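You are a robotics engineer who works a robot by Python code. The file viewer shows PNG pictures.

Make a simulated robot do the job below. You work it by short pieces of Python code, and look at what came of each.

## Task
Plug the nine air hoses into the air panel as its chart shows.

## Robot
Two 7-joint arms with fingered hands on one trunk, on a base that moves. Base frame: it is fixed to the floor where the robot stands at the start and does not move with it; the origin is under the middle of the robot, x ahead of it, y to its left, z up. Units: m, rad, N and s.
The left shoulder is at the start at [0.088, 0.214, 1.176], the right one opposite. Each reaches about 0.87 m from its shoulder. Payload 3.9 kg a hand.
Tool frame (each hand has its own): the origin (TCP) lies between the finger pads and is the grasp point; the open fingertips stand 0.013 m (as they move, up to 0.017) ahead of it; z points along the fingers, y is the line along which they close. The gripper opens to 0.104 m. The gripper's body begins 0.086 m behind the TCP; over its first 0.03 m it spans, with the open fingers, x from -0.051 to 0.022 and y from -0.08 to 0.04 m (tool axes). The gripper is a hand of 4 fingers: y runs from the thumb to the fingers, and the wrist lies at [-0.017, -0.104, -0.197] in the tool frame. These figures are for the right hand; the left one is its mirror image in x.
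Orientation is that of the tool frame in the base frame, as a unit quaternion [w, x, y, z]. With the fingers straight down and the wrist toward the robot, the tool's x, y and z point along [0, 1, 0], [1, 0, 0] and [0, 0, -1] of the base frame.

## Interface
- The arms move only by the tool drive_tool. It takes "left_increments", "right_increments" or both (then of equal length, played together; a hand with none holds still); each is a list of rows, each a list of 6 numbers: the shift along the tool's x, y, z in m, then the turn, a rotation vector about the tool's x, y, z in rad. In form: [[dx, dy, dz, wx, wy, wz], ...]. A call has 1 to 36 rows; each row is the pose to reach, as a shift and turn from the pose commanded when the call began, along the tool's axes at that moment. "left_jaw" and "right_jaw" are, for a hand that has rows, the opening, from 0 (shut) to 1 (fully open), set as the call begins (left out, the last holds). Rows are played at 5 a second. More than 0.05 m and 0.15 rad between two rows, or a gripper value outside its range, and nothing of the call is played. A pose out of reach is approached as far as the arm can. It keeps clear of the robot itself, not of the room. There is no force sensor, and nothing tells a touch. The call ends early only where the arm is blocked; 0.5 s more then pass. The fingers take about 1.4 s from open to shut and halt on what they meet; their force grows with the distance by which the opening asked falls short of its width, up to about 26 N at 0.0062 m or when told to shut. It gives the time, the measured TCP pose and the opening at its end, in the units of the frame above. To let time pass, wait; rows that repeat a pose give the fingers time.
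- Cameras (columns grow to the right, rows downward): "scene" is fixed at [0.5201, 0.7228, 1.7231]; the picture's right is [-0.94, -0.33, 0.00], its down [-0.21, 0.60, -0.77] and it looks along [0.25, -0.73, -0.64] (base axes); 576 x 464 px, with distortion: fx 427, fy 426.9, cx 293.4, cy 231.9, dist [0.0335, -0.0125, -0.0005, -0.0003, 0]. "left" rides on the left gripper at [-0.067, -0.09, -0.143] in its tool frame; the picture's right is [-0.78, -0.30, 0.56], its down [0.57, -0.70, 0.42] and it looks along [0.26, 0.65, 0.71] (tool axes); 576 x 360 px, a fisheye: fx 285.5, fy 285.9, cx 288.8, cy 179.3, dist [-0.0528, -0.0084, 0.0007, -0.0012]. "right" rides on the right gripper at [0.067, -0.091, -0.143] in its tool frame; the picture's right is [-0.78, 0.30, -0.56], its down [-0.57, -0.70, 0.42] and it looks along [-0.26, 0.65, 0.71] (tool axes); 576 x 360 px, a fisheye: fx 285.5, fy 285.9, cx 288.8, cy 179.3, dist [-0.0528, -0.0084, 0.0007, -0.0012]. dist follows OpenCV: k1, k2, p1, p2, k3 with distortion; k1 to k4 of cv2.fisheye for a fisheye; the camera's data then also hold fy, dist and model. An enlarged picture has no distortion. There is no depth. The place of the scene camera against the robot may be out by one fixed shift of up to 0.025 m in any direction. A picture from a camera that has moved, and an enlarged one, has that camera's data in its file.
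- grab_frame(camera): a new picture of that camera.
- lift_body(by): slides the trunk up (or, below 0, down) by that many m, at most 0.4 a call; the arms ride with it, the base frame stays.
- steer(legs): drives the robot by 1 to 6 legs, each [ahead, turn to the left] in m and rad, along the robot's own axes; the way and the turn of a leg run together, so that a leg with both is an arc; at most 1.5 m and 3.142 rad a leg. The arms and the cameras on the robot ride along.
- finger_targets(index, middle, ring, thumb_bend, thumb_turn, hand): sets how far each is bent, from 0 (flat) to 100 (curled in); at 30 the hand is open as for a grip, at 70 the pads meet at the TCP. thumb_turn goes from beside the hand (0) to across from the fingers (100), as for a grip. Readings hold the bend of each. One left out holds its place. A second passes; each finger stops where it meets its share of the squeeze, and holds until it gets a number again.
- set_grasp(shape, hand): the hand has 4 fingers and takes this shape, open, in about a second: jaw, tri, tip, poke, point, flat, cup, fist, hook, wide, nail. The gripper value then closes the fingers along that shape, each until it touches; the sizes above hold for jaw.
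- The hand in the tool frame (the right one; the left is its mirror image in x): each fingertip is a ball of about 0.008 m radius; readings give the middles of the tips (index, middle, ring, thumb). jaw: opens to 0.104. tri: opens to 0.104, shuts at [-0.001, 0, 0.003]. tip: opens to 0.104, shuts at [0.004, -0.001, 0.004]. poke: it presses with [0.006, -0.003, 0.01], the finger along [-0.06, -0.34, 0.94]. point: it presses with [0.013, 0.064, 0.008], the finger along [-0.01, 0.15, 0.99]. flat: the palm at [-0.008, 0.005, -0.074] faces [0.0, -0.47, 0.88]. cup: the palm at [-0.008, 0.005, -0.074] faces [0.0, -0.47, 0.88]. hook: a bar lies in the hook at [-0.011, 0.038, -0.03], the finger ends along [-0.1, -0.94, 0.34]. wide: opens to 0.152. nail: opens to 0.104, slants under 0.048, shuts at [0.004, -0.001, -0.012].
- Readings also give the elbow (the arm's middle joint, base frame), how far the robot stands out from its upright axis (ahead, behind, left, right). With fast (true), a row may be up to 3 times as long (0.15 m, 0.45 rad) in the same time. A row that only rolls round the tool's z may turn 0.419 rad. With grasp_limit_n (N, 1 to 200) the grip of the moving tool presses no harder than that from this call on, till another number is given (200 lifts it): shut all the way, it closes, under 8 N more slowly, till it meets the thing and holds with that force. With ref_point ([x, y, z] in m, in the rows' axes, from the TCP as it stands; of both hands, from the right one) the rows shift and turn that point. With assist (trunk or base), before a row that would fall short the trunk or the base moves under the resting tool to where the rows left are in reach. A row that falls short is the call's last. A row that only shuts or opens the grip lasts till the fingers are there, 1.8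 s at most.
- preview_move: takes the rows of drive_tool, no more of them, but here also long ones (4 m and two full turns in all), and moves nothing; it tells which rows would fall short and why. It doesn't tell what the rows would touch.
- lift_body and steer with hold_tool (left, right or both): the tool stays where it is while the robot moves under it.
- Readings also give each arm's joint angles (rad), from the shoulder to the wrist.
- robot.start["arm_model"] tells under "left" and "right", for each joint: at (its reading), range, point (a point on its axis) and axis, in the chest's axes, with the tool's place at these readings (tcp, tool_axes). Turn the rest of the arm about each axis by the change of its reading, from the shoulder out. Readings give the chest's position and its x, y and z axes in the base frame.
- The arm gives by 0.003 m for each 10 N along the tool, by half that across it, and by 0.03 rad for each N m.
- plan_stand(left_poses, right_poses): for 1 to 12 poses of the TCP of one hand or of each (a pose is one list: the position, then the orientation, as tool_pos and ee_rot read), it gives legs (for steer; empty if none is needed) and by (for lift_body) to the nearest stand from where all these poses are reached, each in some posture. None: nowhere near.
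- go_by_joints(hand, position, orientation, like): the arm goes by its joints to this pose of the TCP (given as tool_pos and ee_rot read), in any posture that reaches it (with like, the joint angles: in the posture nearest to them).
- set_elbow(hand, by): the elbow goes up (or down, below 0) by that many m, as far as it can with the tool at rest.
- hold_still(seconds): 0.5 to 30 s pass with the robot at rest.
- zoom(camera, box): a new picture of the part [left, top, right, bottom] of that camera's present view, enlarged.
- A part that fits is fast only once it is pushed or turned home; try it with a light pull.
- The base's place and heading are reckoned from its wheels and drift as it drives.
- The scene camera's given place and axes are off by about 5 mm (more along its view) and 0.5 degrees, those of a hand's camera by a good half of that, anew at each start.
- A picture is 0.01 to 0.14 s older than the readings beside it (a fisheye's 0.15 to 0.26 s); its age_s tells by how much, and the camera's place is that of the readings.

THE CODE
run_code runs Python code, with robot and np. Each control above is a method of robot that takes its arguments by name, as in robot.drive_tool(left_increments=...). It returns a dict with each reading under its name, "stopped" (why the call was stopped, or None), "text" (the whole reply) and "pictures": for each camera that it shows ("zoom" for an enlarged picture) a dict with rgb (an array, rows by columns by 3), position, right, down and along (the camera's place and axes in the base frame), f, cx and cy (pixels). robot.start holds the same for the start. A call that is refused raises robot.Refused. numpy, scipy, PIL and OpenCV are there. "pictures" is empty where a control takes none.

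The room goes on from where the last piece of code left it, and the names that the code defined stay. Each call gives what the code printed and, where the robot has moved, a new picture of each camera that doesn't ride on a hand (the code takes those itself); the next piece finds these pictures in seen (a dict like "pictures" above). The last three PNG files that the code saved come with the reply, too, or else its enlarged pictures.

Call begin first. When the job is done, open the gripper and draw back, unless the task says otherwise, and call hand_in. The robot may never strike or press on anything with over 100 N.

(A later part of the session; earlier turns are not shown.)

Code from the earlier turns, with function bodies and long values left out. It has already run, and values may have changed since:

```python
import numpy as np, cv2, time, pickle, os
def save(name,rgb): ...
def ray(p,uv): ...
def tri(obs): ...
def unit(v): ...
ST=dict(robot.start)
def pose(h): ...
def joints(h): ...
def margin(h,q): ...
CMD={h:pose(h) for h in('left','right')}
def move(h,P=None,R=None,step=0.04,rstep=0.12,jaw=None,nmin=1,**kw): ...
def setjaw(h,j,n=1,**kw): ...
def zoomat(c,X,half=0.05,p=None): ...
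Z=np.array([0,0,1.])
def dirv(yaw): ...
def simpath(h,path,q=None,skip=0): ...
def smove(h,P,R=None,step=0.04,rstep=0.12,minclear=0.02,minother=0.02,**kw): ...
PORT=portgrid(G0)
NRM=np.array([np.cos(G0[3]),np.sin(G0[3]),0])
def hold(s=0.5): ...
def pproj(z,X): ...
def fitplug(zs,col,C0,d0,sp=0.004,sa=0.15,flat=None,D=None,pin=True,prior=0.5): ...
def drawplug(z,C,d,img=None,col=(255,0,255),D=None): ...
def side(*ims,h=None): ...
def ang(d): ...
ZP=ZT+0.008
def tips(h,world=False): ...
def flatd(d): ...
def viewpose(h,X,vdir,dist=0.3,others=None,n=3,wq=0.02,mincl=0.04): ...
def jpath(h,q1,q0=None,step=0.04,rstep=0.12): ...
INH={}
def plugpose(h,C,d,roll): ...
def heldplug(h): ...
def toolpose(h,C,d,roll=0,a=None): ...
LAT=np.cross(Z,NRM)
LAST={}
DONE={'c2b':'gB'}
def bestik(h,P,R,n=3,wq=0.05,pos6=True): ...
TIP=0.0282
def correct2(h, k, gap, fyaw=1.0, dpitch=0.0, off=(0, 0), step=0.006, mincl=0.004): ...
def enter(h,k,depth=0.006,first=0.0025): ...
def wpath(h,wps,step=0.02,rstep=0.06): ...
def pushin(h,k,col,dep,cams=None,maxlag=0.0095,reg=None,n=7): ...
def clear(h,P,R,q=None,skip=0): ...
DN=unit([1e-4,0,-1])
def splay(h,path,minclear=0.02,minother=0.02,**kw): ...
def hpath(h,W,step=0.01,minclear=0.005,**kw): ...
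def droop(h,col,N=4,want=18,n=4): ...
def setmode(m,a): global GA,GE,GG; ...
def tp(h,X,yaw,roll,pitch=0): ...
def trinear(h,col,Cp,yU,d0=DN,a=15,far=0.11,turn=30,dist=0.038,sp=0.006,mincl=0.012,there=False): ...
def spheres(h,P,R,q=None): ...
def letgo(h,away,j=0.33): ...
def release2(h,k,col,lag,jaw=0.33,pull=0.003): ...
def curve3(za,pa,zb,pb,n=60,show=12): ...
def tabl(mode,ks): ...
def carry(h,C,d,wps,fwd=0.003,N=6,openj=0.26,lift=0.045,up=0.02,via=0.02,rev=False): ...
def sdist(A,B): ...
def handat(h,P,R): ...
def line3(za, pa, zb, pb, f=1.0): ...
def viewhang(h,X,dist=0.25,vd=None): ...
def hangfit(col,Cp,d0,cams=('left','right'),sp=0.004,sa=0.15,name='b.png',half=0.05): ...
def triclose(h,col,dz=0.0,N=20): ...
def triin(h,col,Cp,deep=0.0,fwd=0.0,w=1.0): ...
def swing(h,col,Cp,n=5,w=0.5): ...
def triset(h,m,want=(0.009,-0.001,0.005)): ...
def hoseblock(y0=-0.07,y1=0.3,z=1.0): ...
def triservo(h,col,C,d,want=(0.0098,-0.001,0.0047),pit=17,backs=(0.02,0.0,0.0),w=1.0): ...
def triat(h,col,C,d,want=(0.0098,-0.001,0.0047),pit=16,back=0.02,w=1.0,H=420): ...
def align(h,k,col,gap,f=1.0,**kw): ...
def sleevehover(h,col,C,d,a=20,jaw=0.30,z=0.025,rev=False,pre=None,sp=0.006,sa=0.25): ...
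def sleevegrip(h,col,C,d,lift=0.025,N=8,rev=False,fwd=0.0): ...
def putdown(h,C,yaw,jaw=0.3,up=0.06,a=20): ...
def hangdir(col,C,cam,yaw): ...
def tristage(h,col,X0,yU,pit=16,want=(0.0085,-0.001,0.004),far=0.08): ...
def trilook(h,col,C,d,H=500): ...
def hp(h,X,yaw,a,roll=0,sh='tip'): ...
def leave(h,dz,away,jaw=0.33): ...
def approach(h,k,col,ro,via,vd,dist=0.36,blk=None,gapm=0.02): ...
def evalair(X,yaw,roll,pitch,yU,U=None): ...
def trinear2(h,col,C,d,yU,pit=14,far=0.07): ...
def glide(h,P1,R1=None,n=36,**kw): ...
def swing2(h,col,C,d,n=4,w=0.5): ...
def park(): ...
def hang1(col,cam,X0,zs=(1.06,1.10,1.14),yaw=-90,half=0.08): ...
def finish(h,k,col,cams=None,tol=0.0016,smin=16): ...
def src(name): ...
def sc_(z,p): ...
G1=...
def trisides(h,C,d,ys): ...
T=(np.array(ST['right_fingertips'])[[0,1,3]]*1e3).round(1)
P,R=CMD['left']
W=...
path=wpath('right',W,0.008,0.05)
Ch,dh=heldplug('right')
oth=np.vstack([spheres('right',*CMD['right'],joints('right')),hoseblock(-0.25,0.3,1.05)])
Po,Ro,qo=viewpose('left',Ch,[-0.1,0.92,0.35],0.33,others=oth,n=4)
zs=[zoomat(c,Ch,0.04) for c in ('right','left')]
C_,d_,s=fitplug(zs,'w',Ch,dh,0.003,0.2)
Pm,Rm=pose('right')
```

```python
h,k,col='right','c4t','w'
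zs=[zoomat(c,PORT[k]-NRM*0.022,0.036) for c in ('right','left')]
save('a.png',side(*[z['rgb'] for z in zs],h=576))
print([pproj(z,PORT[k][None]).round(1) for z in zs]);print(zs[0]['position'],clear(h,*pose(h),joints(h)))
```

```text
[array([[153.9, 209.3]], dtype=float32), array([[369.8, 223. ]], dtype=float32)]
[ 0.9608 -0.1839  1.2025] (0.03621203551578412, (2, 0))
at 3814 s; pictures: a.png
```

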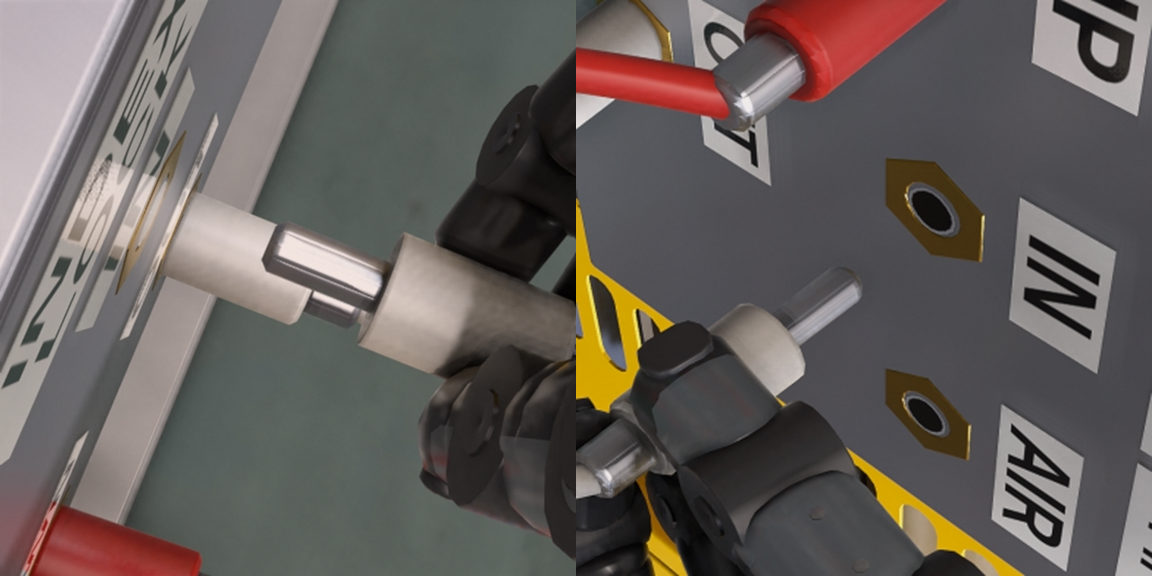

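```python
code='''
def manual(h,k,zs,holes,tipsp,bases):
    Zs=[]
    for z,hp_,c in zip(zs,holes,(h,'left' if h=='right' else 'right')):
        r=unit(ray(z,np.array(hp_,float)));w=PORT[k]-z['position'];sh=r*(w@r)-w
        z2=dict(z);z2['position']=z['position']-sh;z2['shift']=sh;z2['cam']=c;z2['good']=True;Zs.append(z2)
    T,e=tri([(z,np.array(p,float)) for z,p in zip(Zs,tipsp)])
    N=[np.cross(ray(z,np.array(p,float)),ray(z,np.array(b,float))) for z,p,b in zip(Zs,tipsp,bases)];d=unit(np.cross(*N));d=d*np.sign(d@NRM)
    C=T-d*TIP;P,R=pose(h);INH[h]=(R.T@(C-P),R.T@d);t=T-PORT[k]
    print('shifts',[(z['shift']*1e3).round(1) for z in Zs],'res',np.round(e,4))
    print(' tip gap %.1f left %.1f up %.1f | yaw %.1f pitch %.1f | inhand'%(-t@NRM*1e3,t@LAT*1e3,t[2]*1e3,np.degrees(np.arcsin(d@LAT)),np.degrees(np.arcsin(d[2]))),(INH[h][0]*1000).round(1),INH[h][1].round(2))
    LAST.update(C=C,d=d,zs=Zs,h=h,k=k,s=30,cmd=CMD[h]);return Zs
'''
open('/workdir/lib50.py','a').write(code);exec(code,globals())
Zs=manual(h,k,zs,[(151.5,212),(357,209)],[(271,246),(273,279)],[(383,289),(205,333)])
p_=np.degrees(np.arcsin(LAST['d'][2]))
print(correct2(h,k,0.007,fyaw=0.8,dpitch=min(0,p_*0.8)));hold()
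zs=[zoomat(c,PORT[k]-NRM*0.016,0.03) for c in ('right','left')]
save('a.png',side(*[z['rgb'] for z in zs],h=576))
```

```text
shifts [array([0.1, 0.4, 0. ]), array([-0. ,  1.6, -2.7])] res [0.0001 0.0001]
 tip gap 16.2 left -1.3 up 0.1 | yaw -0.4 pitch -1.4 | inhand [6.6 0.  3.4] [ 0.96 -0.08  0.28]
 clear 0.029 (2, 0) home 0.006 (2, 0)
True
at 3815 s; pictures: scene, a.png
```

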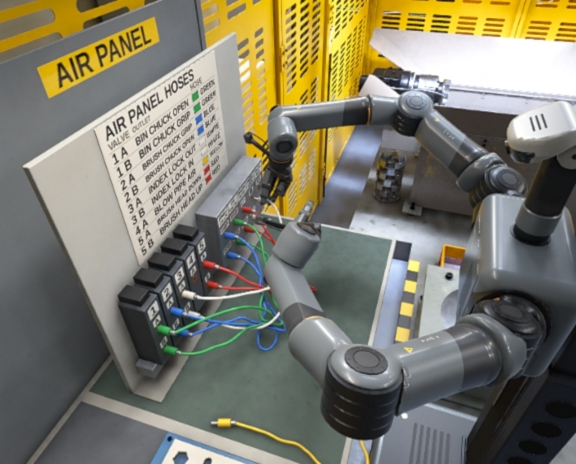

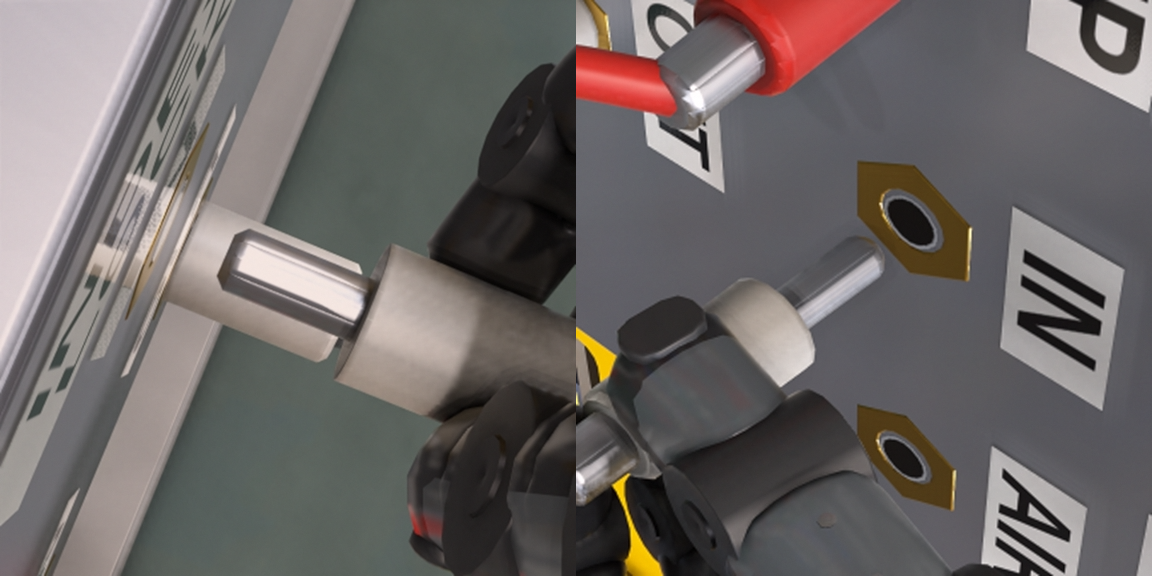

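```python
Zs=manual(h,k,zs,[(167.5,220.5),(334,221)],[(227,257),(292,253)],[(361,310),(221,311)])
print(correct2(h,k,0.003,fyaw=0.0,dpitch=0));hold()
zs=[zoomat(c,PORT[k]-NRM*0.012,0.026) for c in ('right','left')]
save('a.png',side(*[z['rgb'] for z in zs],h=576));e=pose(h)[0]-CMD[h][0];print('free lag',(e*1e3).round(1))
```

```text
shifts [array([-0.3,  0.2, -0. ]), array([-0.5,  1.5, -3. ])] res [0. 0.]
 tip gap 7.5 left 1.4 up 0.8 | yaw -0.6 pitch -2.5 | inhand [ 7.5 -0.9  4.1] [ 0.95 -0.05  0.31]
 clear 0.024 (2, 0) home 0.005 (2, 0)
True
free lag [1.1 1.6 1.5]
at 3816 s; pictures: scene, a.png
```

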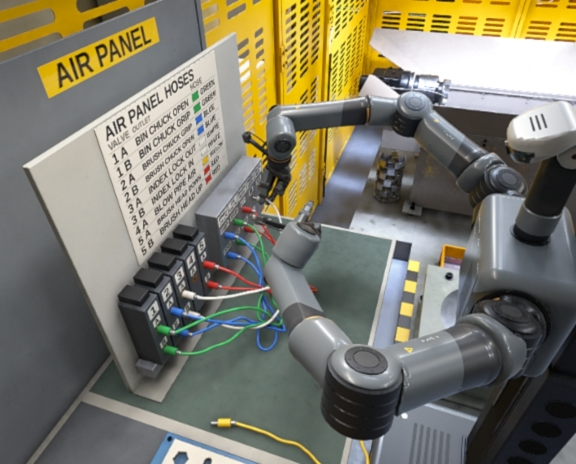

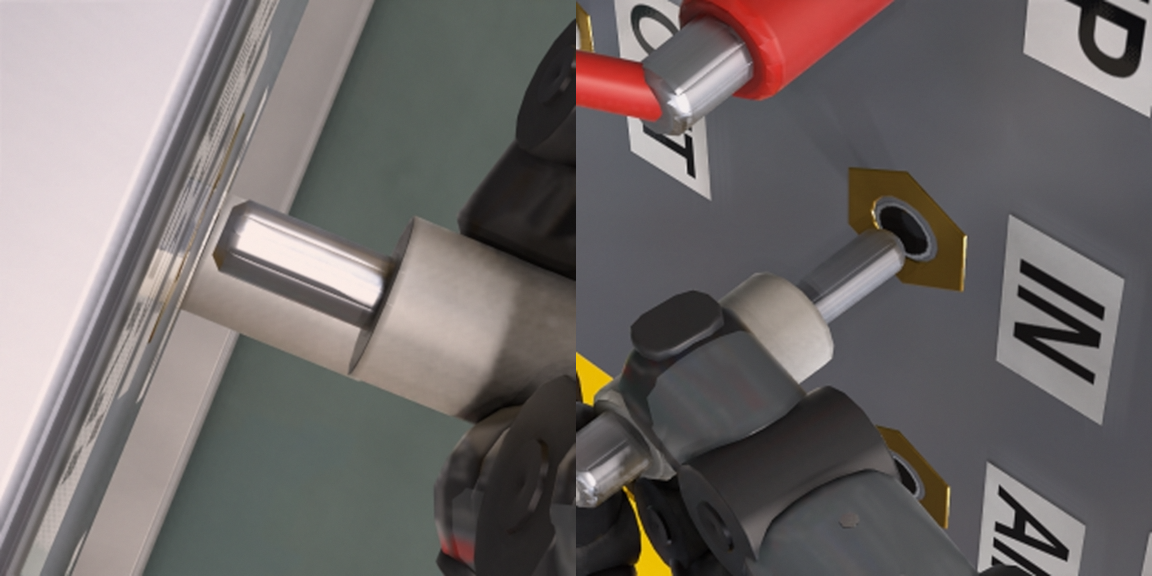

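```python
Zs=manual(h,k,zs,[(197,229),(328,229)],[(223,233),(310,246)],[(378,294),(237,306)])
enter(h,k)
def shot(h,k,half=0.028,H=480):
    o='left' if h=='right' else 'right';zs=[zoomat(c,PORT[k]-NRM*0.012,half) for c in (h,o)];save('a.png',side(*[z['rgb'] for z in zs],h=H));return zs
zs=shot(h,k)
```

```text
shifts [array([-1.3, -0.3, -0. ]), array([-0.3,  1.5, -2.7])] res [0.0002 0.0002]
 tip gap 2.6 left -0.6 up -0.0 | yaw -0.5 pitch -2.7 | inhand [ 7.4 -0.3  3.3] [ 0.95 -0.05  0.31]
entered; lag 0.2 lat 1.2 up 1.1 [  7.7  11.1   4.4  -1.3 -15.9   3.4]
at 3819 s; pictures: scene, a.png
```

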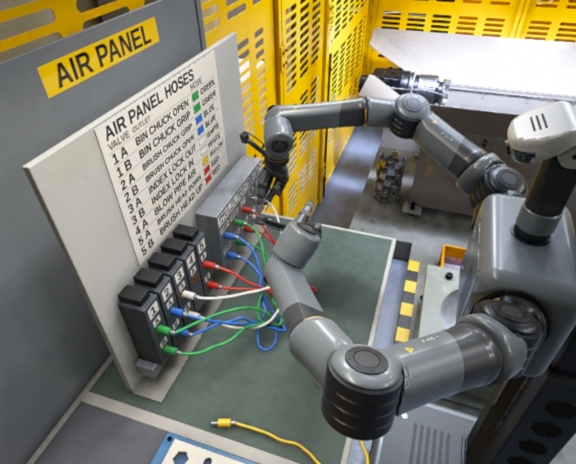

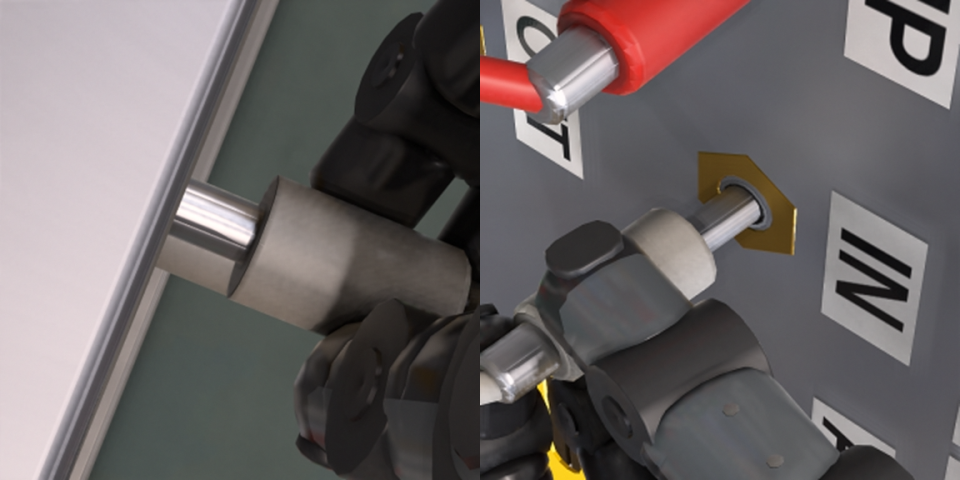

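```python
dep,lag=pushin(h,k,col,0.005,['left'],maxlag=0.0065,n=4);print(dep,lag)
zs=shot(h,k)
```

```text
push 0.005 lag -1.2 lat 1.3 up 0.3 [  7.7  11.1   4.4  -2.1 -14.5   3.1]
 depth 8.9 of 15.7 | left 1.6 up 1.2 | yaw 1.9 pitch 4.6 | score 10
push 0.005 lag 2.5 lat 1.7 up 2.0 [  7.7  11.1   4.4  -2.1 -14.5   3.1]
 depth 10.0 of 15.7 | left 1.6 up 1.2 | yaw 2.2 pitch 4.6 | score 9
push 0.005 lag 2.7 lat 0.1 up 1.9 [  7.7  11.1   4.4  -2.1 -14.5   3.1]
 depth 14.8 of 15.7 | left 1.0 up 0.8 | yaw 1.0 pitch 3.0 | score 10
push 0.003 lag 6.0 lat 1.4 up 2.0 [  7.7  11.1   4.4  -2.1 -14.5   3.1]
 depth 14.4 of 15.7 | left 0.1 up 2.3 | yaw 1.5 pitch 2.6 | score 9
0.014378983444601316 0.005952590524766884
at 3824 s; pictures: scene, a.png
```

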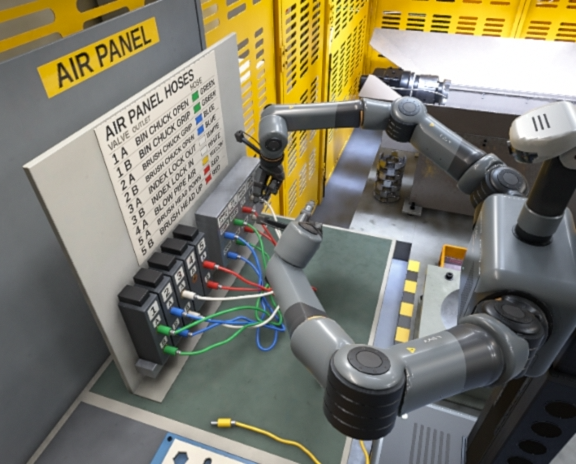

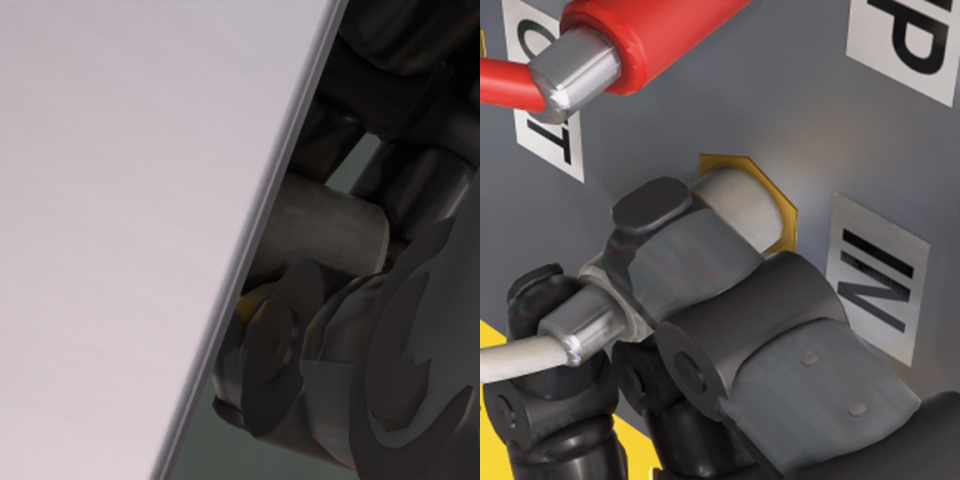

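```python
setmode('tri',15);release2(h,k,col,lag+0.0005,jaw=0.3);DONE[k]='wB'
```

```text
push -0.009452590524766883 lag -1.9 lat 1.1 up 2.3 [  7.7  11.1   4.4  -0.6 -15.    3.2]
at 3830 s; pictures: scene, s.png
```

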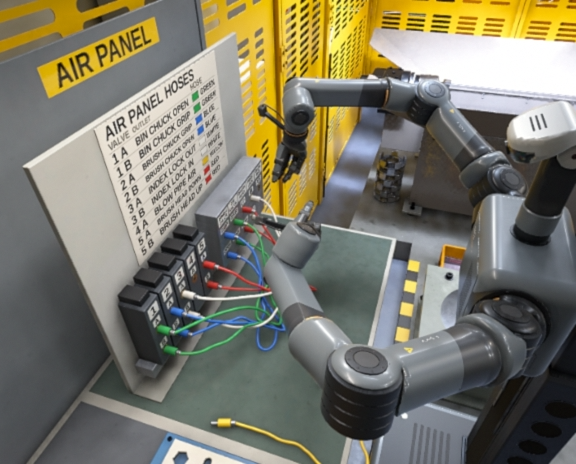

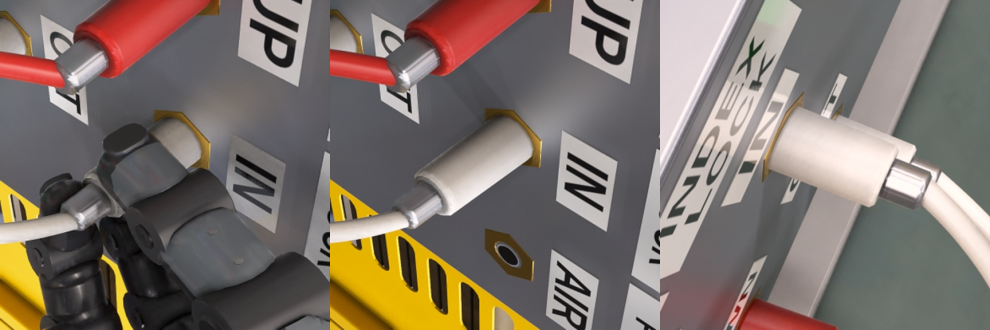

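```python
P,R=CMD['left'];smove('left',P+np.array([-0.04,0.1,0.08]),R,minother=0.012)
P,R=CMD['right'];smove('right',P+np.array([-0.08,-0.05,0.08]),R,minother=0.012)
park()
```

```text
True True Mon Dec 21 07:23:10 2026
at 3842 s; pictures: scene, o.png, b.png
```

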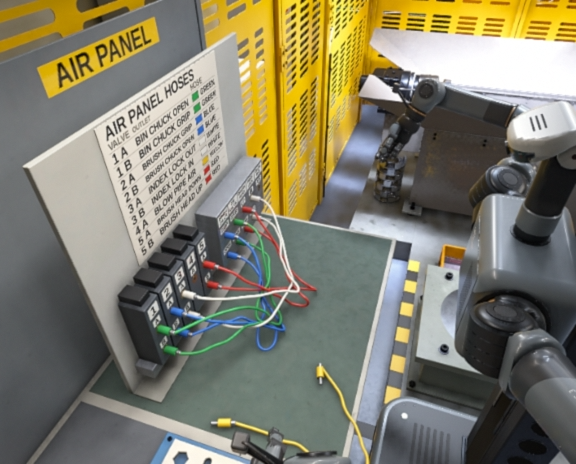

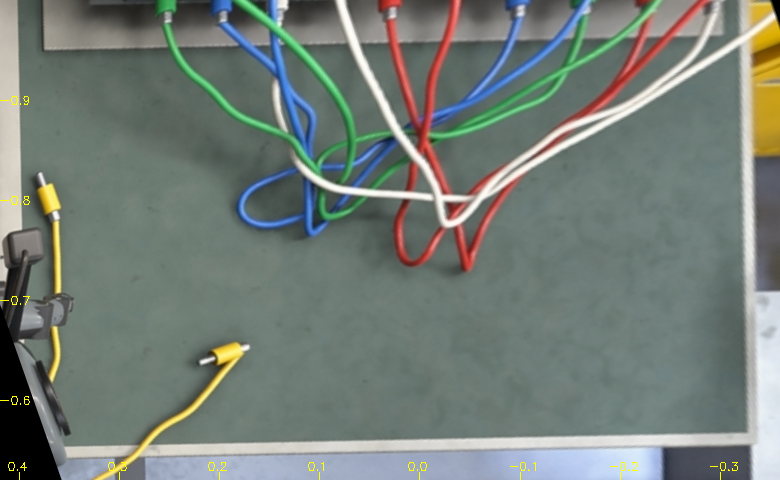

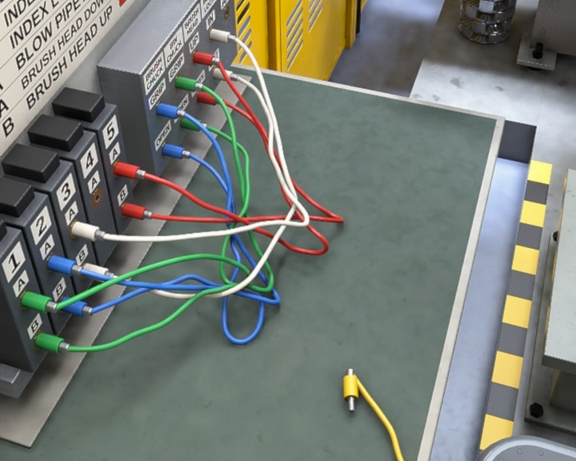

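```python
print(src('glide'));print(src('swing2'))
z=zoomat('scene',np.array([0.646,0.19,0.86]),0.05)
C,d,s=fitplug([z],'y',np.array([0.646,0.19,0.861]),dirv(108),0.006,0.2,flat=0.861);print(C,ang(d),s)
save('a.png',drawplug(z,C,d))
setmode('nail',20)
q=joints('left')
for X_,yw,ro in (((C[0],C[1],ZP),ang(d)[0]-180,0),((0.68,0.22,0.95),-65,12),((0.70,0.25,1.1),-45,30),((0.71,0.26,1.3),-20,60),((0.72,0.25,1.48),0,90),((0.73,0.15,1.62),0,94),((0.73,0.0,1.62),0,94),((0.73,-0.02,1.66),-10,94)):
    P,R=toolpose('left',np.array(X_),dirv(yw),ro);q2=bestik('left',P,R)
    print(X_,yw,ro,None if q2 is None else (round(margin('left',q2),2),round(clear('left',P,R,q2,2)[0],3),q2.round(2).tolist()))
```

```text
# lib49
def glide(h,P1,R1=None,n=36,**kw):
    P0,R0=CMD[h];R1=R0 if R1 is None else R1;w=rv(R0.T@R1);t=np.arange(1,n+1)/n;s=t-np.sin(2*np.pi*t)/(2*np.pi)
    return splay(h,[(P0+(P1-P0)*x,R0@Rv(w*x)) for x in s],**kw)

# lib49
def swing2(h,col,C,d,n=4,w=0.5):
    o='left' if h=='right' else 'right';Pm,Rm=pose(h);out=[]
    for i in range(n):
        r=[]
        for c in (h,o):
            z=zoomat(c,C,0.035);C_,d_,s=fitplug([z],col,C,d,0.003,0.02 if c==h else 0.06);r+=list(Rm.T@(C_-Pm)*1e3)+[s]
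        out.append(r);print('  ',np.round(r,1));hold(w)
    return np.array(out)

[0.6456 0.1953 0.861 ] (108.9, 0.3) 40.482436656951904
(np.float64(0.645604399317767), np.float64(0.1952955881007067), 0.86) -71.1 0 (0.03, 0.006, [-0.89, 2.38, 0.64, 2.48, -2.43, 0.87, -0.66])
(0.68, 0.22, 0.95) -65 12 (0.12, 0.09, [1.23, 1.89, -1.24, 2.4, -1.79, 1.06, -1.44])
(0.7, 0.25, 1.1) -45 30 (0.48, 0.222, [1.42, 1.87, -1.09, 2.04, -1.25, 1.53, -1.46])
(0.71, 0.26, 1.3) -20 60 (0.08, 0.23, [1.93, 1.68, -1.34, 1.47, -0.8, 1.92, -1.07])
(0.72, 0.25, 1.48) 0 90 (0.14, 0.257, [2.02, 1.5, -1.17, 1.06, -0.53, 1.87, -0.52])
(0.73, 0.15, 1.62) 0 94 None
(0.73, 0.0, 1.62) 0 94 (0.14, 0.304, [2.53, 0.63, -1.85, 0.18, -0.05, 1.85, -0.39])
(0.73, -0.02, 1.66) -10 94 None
at 3842 s; pictures: a.png
```

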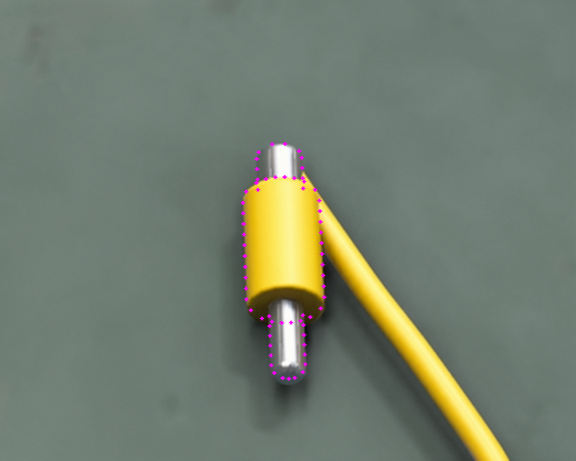

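```python
setmode('nail',20)
def dvec(yw,pt): return dirv(yw)*np.cos(np.radians(pt))+Z*np.sin(np.radians(pt))
for X_,yw,ro,pt in (((C[0],C[1],ZP),ang(d)[0],0,0),((0.68,0.22,0.95),100,8,0),((0.70,0.24,1.1),75,20,0),((0.71,0.24,1.3),40,50,5),((0.71,0.22,1.48),15,80,15),((0.72,0.15,1.56),0,94,15),((0.74,0.1,1.6),0,94,15),((0.77,0.02,1.62),0,94,15),((0.72,0.05,1.63),0,94,25)):
    P,R=toolpose('right',np.array(X_),dvec(yw,pt),ro);q2=bestik('right',P,R)
    print(np.round(X_,2),yw,ro,None if q2 is None else (round(margin('right',q2),2),round(clear('right',P,R,q2,2)[0],3),q2.round(2).tolist()))
setmode('tri',15)
for X_,yw,ro,pt in (((0.77,-0.02,1.62),0,94,15),((0.72,-0.02,1.62),0,94,15),((0.72,-0.02,1.62),0,94,30),((0.72,-0.02,1.62),15,94,20),((0.72,0.02,1.62),0,105,20)):
    P,R=toolpose('left',np.array(X_),dvec(yw,pt),ro);q2=bestik('left',P,R)
    print('L',X_,yw,ro,pt,None if q2 is None else (round(margin('left',q2),2),q2.round(2).tolist()))
```

```text
[0.65 0.2  0.86] 108.9 0 (0.63, 0.006, [1.76, 0.36, -1.66, 1.83, -2.23, 1.01, -1.02])
[0.68 0.22 0.95] 100 8 (0.77, 0.092, [2.04, 0.37, -1.69, 1.62, -1.66, 0.94, -1.21])
[0.7  0.24 1.1 ] 75 20 (0.62, 0.206, [2.13, 0.34, -1.48, 1.26, -1.3, 1.39, -1.18])
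[0.71 0.24 1.3 ] 40 50 (0.42, 0.235, [2.31, 0.38, -1.48, 0.84, -0.76, 1.59, -0.85])
[0.71 0.22 1.48] 15 80 (0.63, 0.277, [2.32, 0.54, -1.22, 0.82, -0.77, 1.38, -0.44])
[0.72 0.15 1.56] 0 94 (0.63, 0.293, [2.33, 0.72, -1.15, 0.89, -0.81, 1.28, -0.22])
[0.74 0.1  1.6 ] 0 94 (0.57, 0.28, [2.39, 0.69, -1.2, 0.63, -0.73, 1.44, -0.37])
[0.77 0.02 1.62] 0 94 (0.29, 0.258, [2.44, 0.68, -1.43, 0.33, -0.51, 1.63, -0.58])
[0.72 0.05 1.63] 0 94 (0.58, 0.302, [2.39, 0.84, -1.12, 0.75, -0.82, 1.43, -0.45])
L (0.77, -0.02, 1.62) 0 94 15 (0.44, [2.33, 0.78, -1.06, 0.54, -0.86, 1.57, -0.67])
L (0.72, -0.02, 1.62) 0 94 15 (0.47, [2.3, 0.9, -0.98, 0.8, -0.89, 1.54, -0.51])
L (0.72, -0.02, 1.62) 0 94 30 (0.65, [2.21, 1.0, -0.9, 1.02, -1.0, 1.36, -0.62])
L (0.72, -0.02, 1.62) 15 94 20 (0.54, [2.32, 0.95, -0.93, 0.98, -1.18, 1.47, -0.27])
L (0.72, 0.02, 1.62) 0 105 20 (0.71, [2.11, 1.11, -0.91, 1.08, -0.76, 1.3, -0.57])
at 3842 s; pictures: none, as the robot has not moved
```

```python
z=zoomat('scene',np.array([0.803,0.372,0.86]),0.05)
C,d,s=fitplug([z],'y',np.array([0.803,0.372,0.861]),dirv(20),0.006,0.2,flat=0.861);print(C,ang(d),s)
save('a.png',side(drawplug(z,C,d),h=300))
for a_ in (14,20,26):
    setmode('nail',a_)
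    P,R=toolpose('left',np.array([C[0],C[1],ZP]),flatd(d),0);q2=bestik('left',P,R)
    if q2 is None: print(a_,None);continue
    S=spheres('left',P,R,q2);print(a_,round(margin('left',q2),2),clear('left',P,R,q2,2),'green %.3f'%sdist(S,G1),q2.round(2),S[[2,4,6,11,12]].round(3).tolist())
setmode('nail',20)
for X_,yw,ro,pt in (((0.77,0.35,0.95),15,10,0),((0.72,0.30,1.1),10,35,0),((0.71,0.27,1.3),5,65,10),((0.71,0.24,1.48),5,90,20),((0.72,0.15,1.58),0,100,20),((0.72,0.0,1.62),0,100,20)):
    P,R=toolpose('left',np.array(X_),dvec(yw,pt),ro);q2=bestik('left',P,R)
    print(np.round(X_,2),yw,ro,None if q2 is None else (round(margin('left',q2),2),round(clear('left',P,R,q2,2)[0],3),q2.round(2).tolist()))
```

```text
[0.8003 0.3722 0.861 ] (20.2, 0.6) 42.90437889099121
14 0.38 (0.007725106559833949, (0, 7)) green 0.004 [ 1.5   1.21 -1.78  1.52 -1.8   1.63 -0.33] [[0.784, 0.405, 0.879, 0.011], [0.743, 0.38, 0.872, 0.01], [0.728, 0.378, 0.915, 0.014], [0.796, 0.254, 1.037, 0.055], [0.875, 0.307, 1.014, 0.02]]
20 0.4 (0.006062971931952274, (0, 4)) green 0.017 [ 1.49  1.24 -1.77  1.6  -1.88  1.6  -0.22] [[0.782, 0.404, 0.878, 0.011], [0.742, 0.38, 0.867, 0.01], [0.723, 0.376, 0.908, 0.014], [0.779, 0.247, 1.031, 0.055], [0.86, 0.301, 1.018, 0.02]]
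26 0.42 (0.0005935843698750085, (0, 4)) green 0.023 [ 1.48  1.25 -1.77  1.67 -1.96  1.58 -0.1 ] [[0.78, 0.404, 0.878, 0.011], [0.742, 0.38, 0.862, 0.01], [0.718, 0.374, 0.9, 0.014], [0.762, 0.241, 1.024, 0.055], [0.844, 0.295, 1.021, 0.02]]
[0.77 0.35 0.95] 15 10 (0.37, 0.084, [1.53, 1.52, -1.57, 1.87, -1.79, 1.64, -0.33])
[0.72 0.3  1.1 ] 10 35 (0.39, 0.223, [1.71, 1.87, -1.4, 2.01, -1.31, 1.62, -0.54])
[0.71 0.27 1.3 ] 5 65 (0.41, 0.294, [1.51, 1.93, -0.89, 1.74, -0.82, 1.6, -0.71])
[0.71 0.24 1.48] 5 90 (0.45, 0.297, [1.8, 1.69, -0.91, 1.38, -0.64, 1.55, -0.65])
[0.72 0.15 1.58] 0 100 (0.47, 0.289, [2.06, 1.32, -0.96, 1.06, -0.63, 1.53, -0.54])
[0.72 0.   1.62] 0 100 (0.61, 0.301, [2.36, 1.03, -1.28, 0.93, -0.56, 1.34, -0.45])
at 3842 s; pictures: a.png
```

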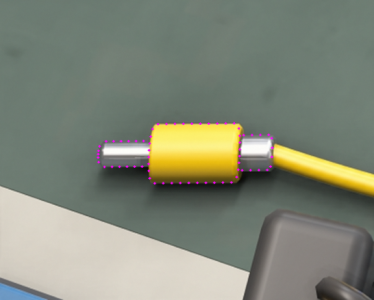

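```python
C2,d2=sleevehover('left','y',C,d,a=20,jaw=0.27,z=0.03)
print(C2,ang(d2) if d2 is not None else None)
```

```text
plug [0.8014 0.3675 0.86  ] (19.5, 0.4) score 42.0
[0.8014 0.3675 0.86  ] (19.5, 0.4)
at 3851 s; pictures: scene, a.png
```

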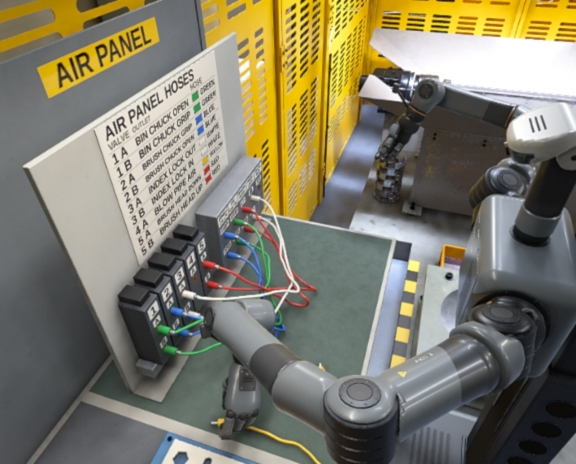

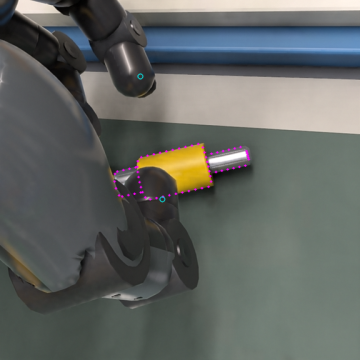

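```python
s=sleevegrip('left','y',C2,d2,lift=0.025,N=10,fwd=0.0)
print((tips('left').ravel()*1e3).round(1))
```

```text
touch lag [np.float64(0.4), np.float64(0.2), np.float64(-0.3), np.float64(0.8), np.float64(1.6)] tips z [0.859  0.8586]
width 0.0126 0.01
inhand [  1.1  -1.1 -13.8] [-0.86 -0.24  0.45] score 34 tips [ -8.1  11.  -11.6  -0.2 -16.6 -14.4]
[ -8.1  11.  -11.6  -0.2 -16.6 -14.4]
at 3859 s; pictures: scene, g.png
```

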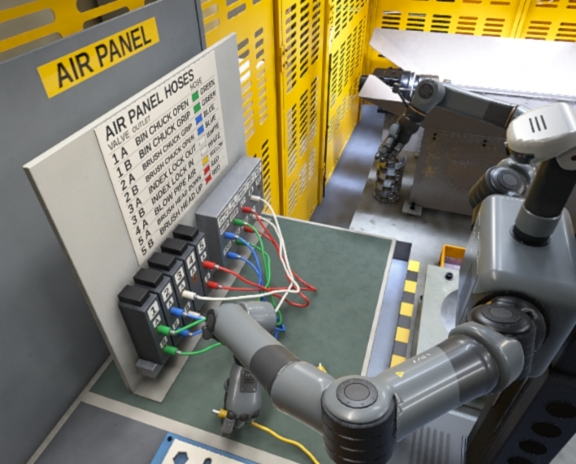

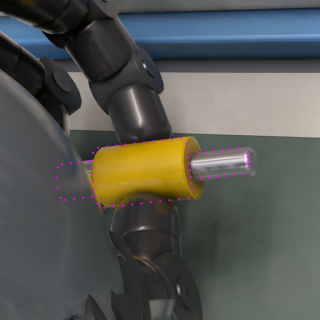

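```python
setmode('nail',20)
hpath('left',[((0.80,0.355,0.96),15,12,0),((0.79,0.33,1.06),10,30,0),((0.77,0.30,1.17),8,48,5)],minclear=0.003);hold()
print((tips('left').ravel()*1e3).round(1))
save('a.png',side(zoomat('left',heldplug('left')[0],0.05)['rgb'],zoomat('scene',np.array([0.68,0.27,0.92]),0.2)['rgb'],h=400))
```

```text
moved True
[ -8.1  11.  -11.6  -0.2 -16.6 -14.4]
at 3867 s; pictures: scene, a.png
```

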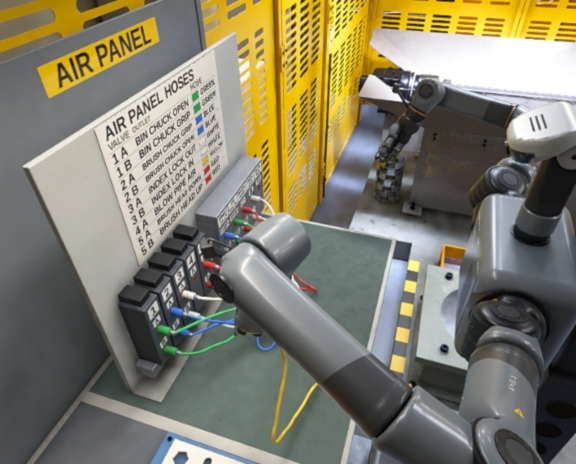

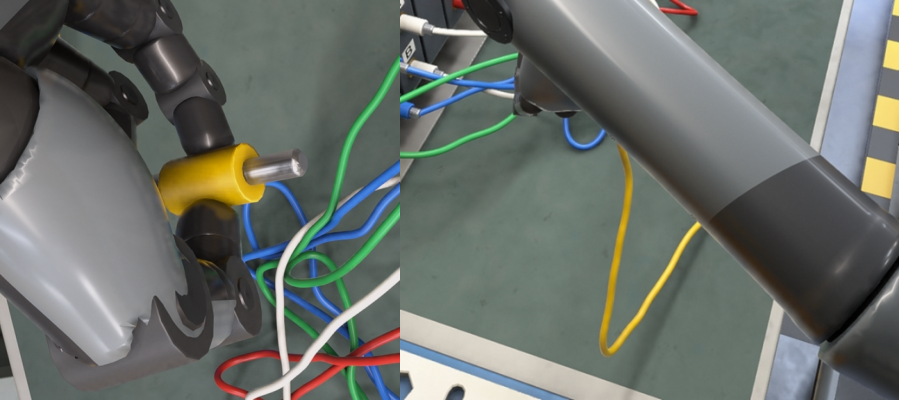

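```python
hpath('left',[((0.73,0.27,1.30),5,72,12),((0.705,0.24,1.42),5,88,18)],minclear=0.003);hold()
print((tips('left').ravel()*1e3).round(1))
z1=zoomat('left',heldplug('left')[0],0.05)['rgb']
glide('left',*tp('left',(0.70,0.22,1.54),3,98,20),n=30,minclear=0.003);hold()
print((tips('left').ravel()*1e3).round(1))
save('a.png',side(z1,zoomat('left',heldplug('left')[0],0.05)['rgb'],zoomat('scene',np.array([0.69,0.22,0.95]),0.16)['rgb'],h=360))
```

```text
moved True
[ -8.1  11.  -11.6  -0.2 -16.6 -14.4]
[ -7.2  10.1 -11.7  -0.2 -16.6 -14.4]
at 3886 s; pictures: scene, a.png
```

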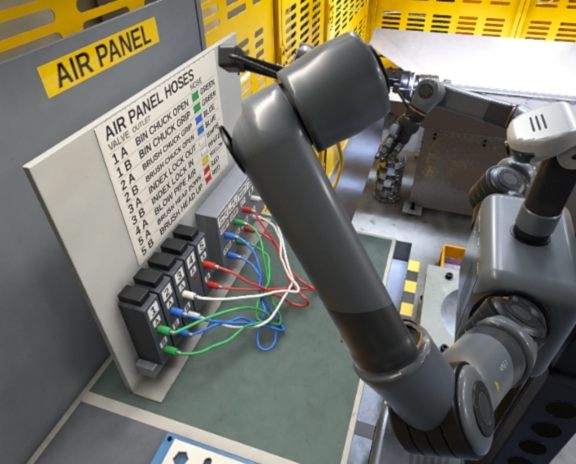

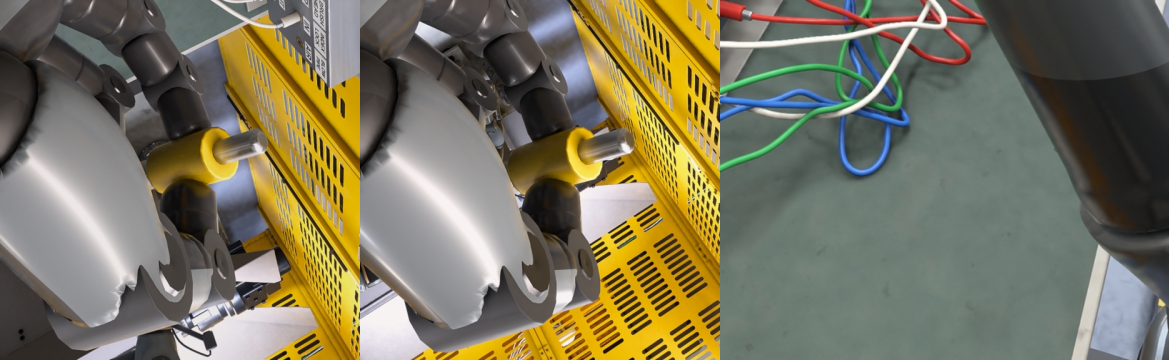

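```python
print(glide('left',*tp('left',(0.735,0.0,1.62),0,100,20),n=36,minclear=0.003));hold(3.0)
print((tips('left').ravel()*1e3).round(1))
X0=np.array([0.71,0.0,1.06])
save('a.png',side(zoomat('left',X0,0.12)['rgb'],zoomat('scene',X0,0.12)['rgb'],h=400))
```

```text
True
[ -7.2  10.1 -11.7  -0.2 -16.6 -14.4]
at 3898 s; pictures: scene, a.png
```

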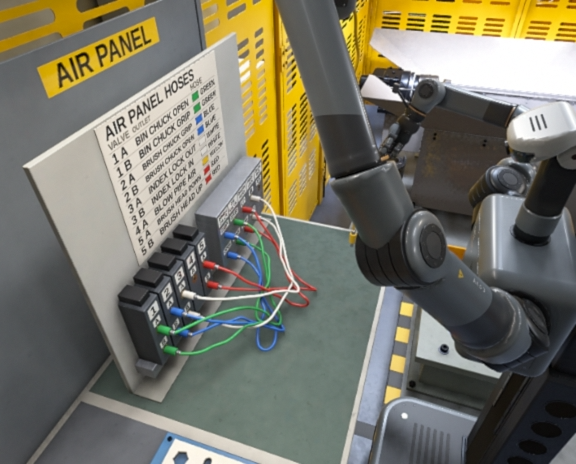

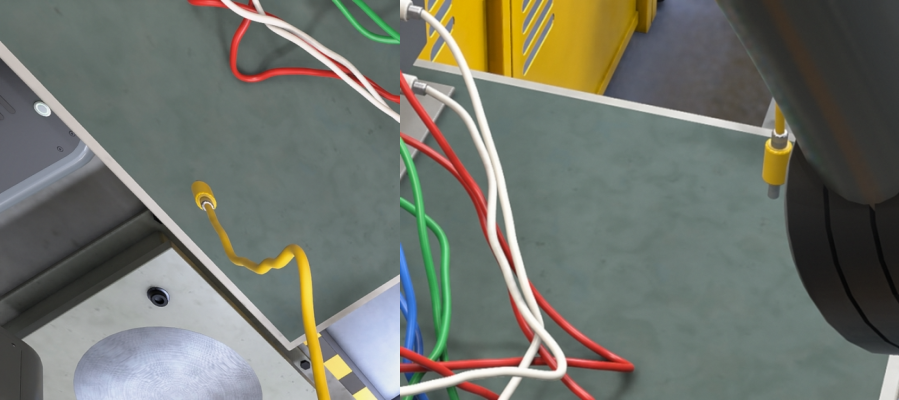

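```python
zs=[zoomat(c,X0,0.12) for c in ('left','scene')]
C,e=tri([(zs[0],sc_(zs[0],[203,193])),(zs[1],sc_(zs[1],[378,160]))]);print(C,e)
d=DN.copy()
for i in range(4):
    zs=[zoomat(c,C,0.05) for c in ('left','scene')]
    C,d,s=fitplug(zs,'y',C,d,0.008,0.2);print(C,ang(d),s);hold(0.6)
save('a.png',side(*[drawplug(z,C,d) for z in zs],h=330))
trisides('right',C,d,(-90,-100,-112,-130))
```

```text
[ 0.6457 -0.0448  1.0737] [0.0020006125064606288, 0.0020006125064607667]
[ 0.6448 -0.0493  1.0698] (98.7, -88.0) 33.582343101501465
[ 0.6449 -0.0494  1.0696] (103.0, -88.9) 33.59580898284912
[ 0.6449 -0.0494  1.0697] (102.7, -88.9) 33.343477845191956
[ 0.6449 -0.0494  1.0696] (101.8, -88.8) 33.67194581031799
-90 [-0.   -1.   -0.02] marg 0.53 clear 0.170 other 0.396 [ 1.29  1.45 -1.49  1.98 -0.08  1.39 -0.18]
-100 [-0.17 -0.98 -0.02] marg 0.54 clear 0.125 other 0.390 [ 0.44  1.03 -0.41  1.97 -0.62  1.4   0.4 ]
-112 [-0.37 -0.93 -0.02] marg 0.30 clear 0.170 other 0.382 [ 0.49  1.52 -0.67  2.21 -0.22  1.02  0.05]
-130 [-0.64 -0.77 -0.01] marg 0.23 clear 0.062 other 0.370 [ 0.08  0.57  0.04  2.28 -1.26  1.3   0.92]
at 3902 s; pictures: scene, a.png
```

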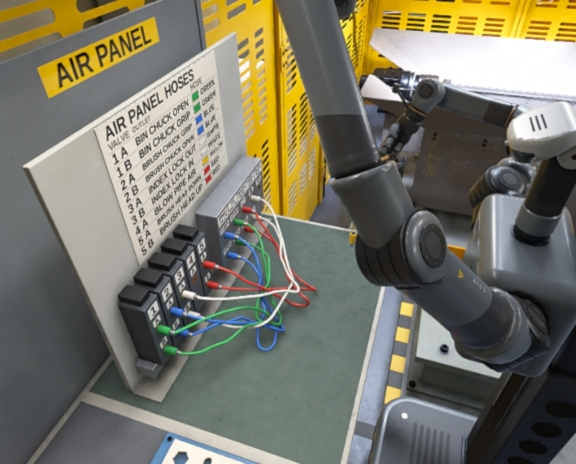

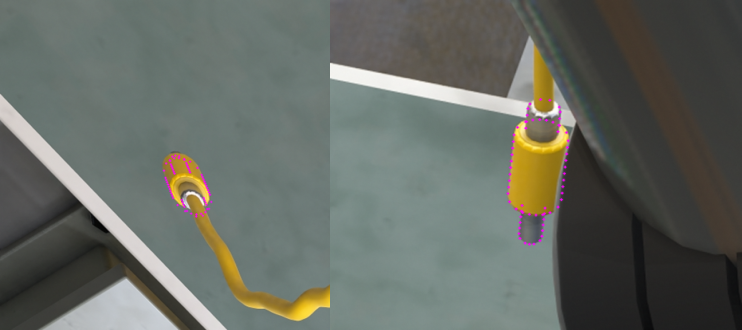

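```python
C2,d2=trinear2('right','y',C,d,-96,pit=13)
```

```text
both [ 0.6469 -0.0469  1.0699] [ 0.  0. -1.] 43
  one [ 0.6483 -0.0509  1.0691] [ 0.01 -0.02 -1.  ] 56
  one [ 0.6467 -0.0472  1.0694] [ 0.    0.02 -1.  ] 42
at 3910 s; pictures: scene, b.png
```

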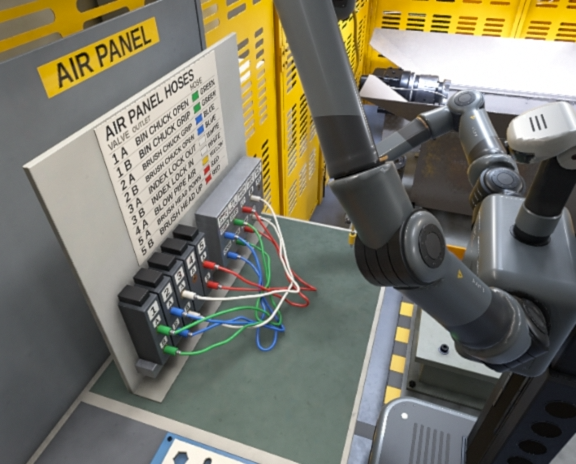

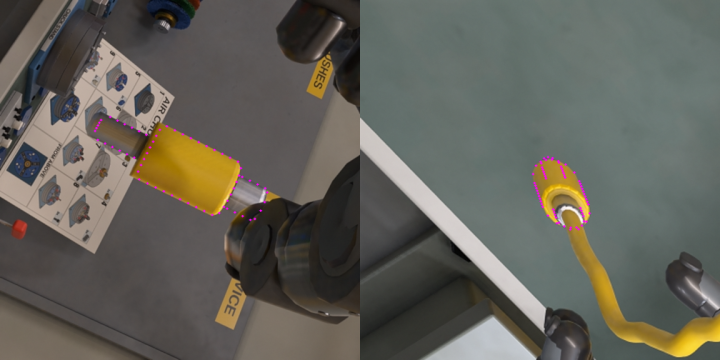

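```python
Cq=np.array([0.6478,-0.0495,1.0694]);dq=unit([0.005,0,-1])
triat('right','y',Cq,dq,want=(0.005,-0.001,0.004),pit=13)
setjaw('right',0.24);hold();trilook('right','y',Cq,dq,576)
```

```text
in hand [4.5 2.2 8. ] [ 0.97 -0.01  0.22] 32
  in hand [4.6 7.7 4.1] [0.98 0.04 0.18] 28
  in hand [ 4.4 -1.1 11.2] [0.98 0.01 0.22] 33 ray [-0.33  0.5   0.8 ]
  in hand [ 6.6 10.  15.9] [0.97 0.06 0.22] 43 ray [ 0.99  0.11 -0.12]
at 3919 s; pictures: scene, a.png
```

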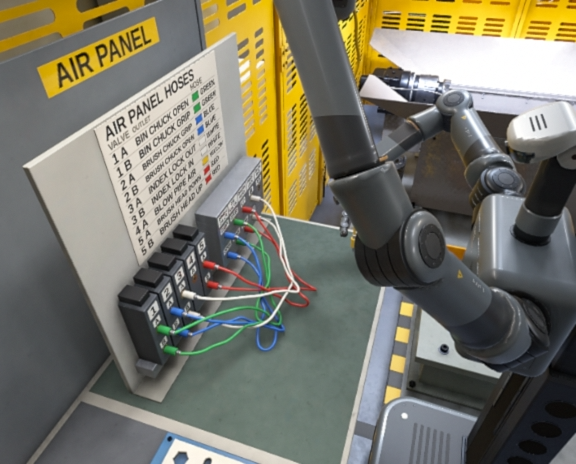

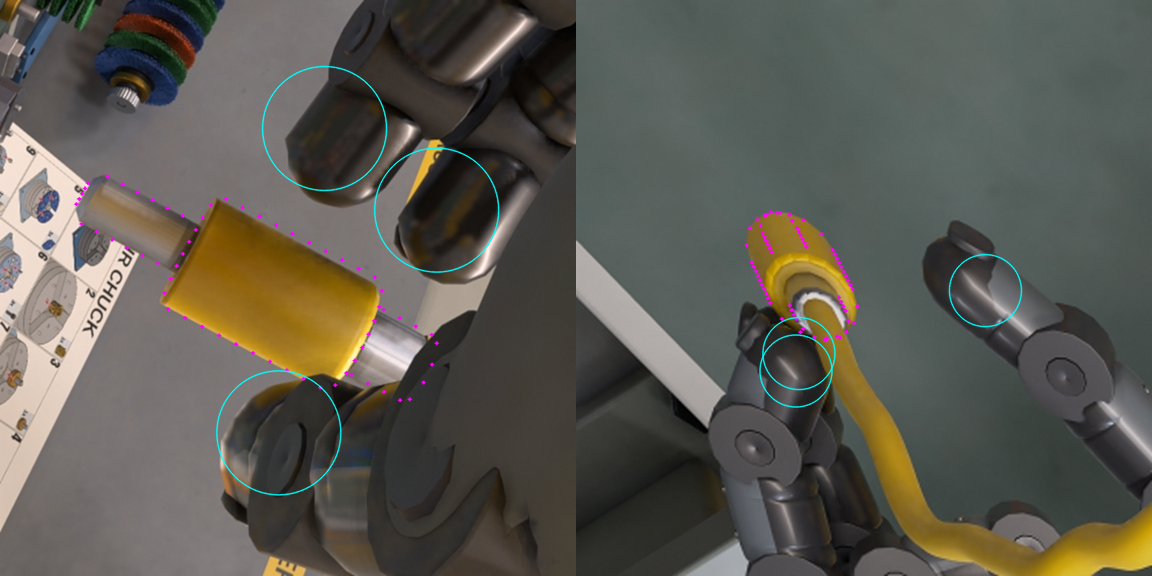

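```python
ims=[]
for i in range(4):
    ims.append(zoomat('left',Cq,0.05)['rgb']);hold(0.5)
zsn=zoomat('scene',Cq+Z*0.03,0.07)
save('a.png',side(*ims,h=300));save('b.png',zsn['rgb'])
```

```text
at 3925 s; pictures: scene, a.png, b.png
```

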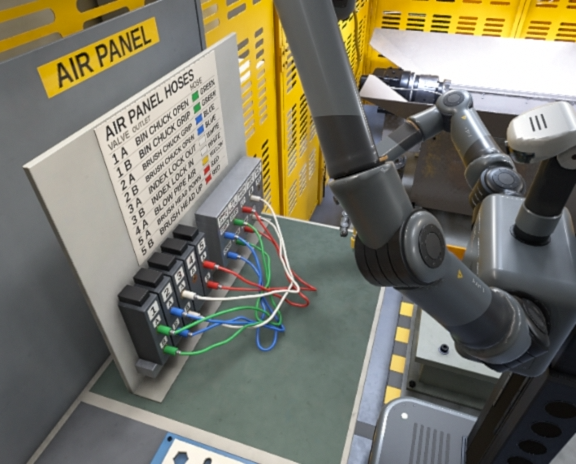

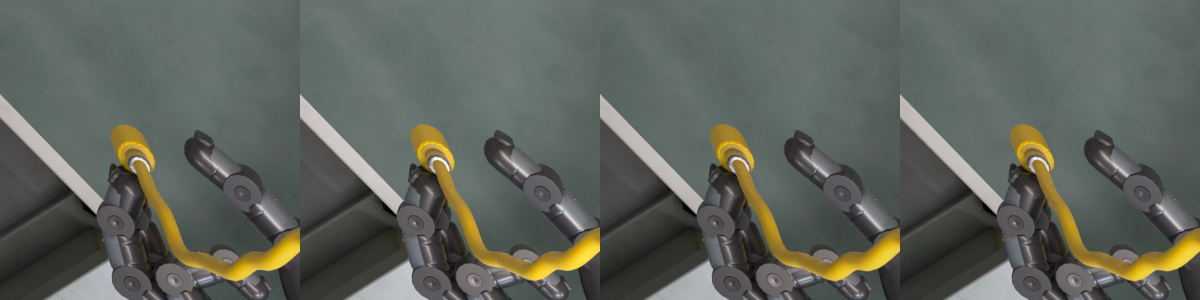

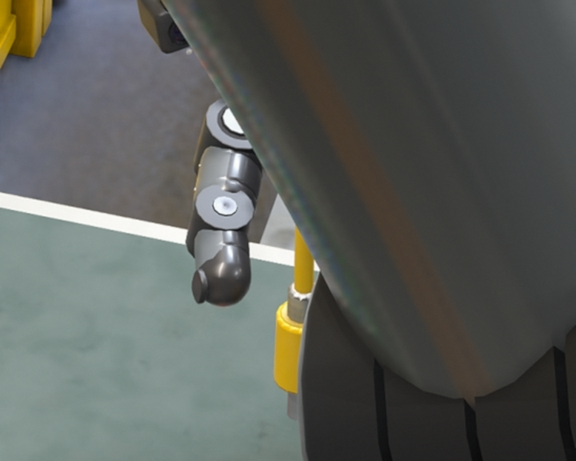

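```python
setjaw('right',0.4);P,R=CMD['right'];move('right',P+R@np.array([0,0.007,0]),R,step=0.004);hold(2.5)
Cq=Cq+R@np.array([0,0.007,0])
trilook('right','y',Cq,dq,576)
```

```text
in hand [ 5.1 -2.9  8.3] [0.98 0.03 0.2 ] 38 ray [-0.34  0.49  0.8 ]
  in hand [4.6 1.2 4.6] [0.97 0.04 0.24] 25 ray [ 0.99  0.12 -0.12]
at 3930 s; pictures: scene, a.png
```

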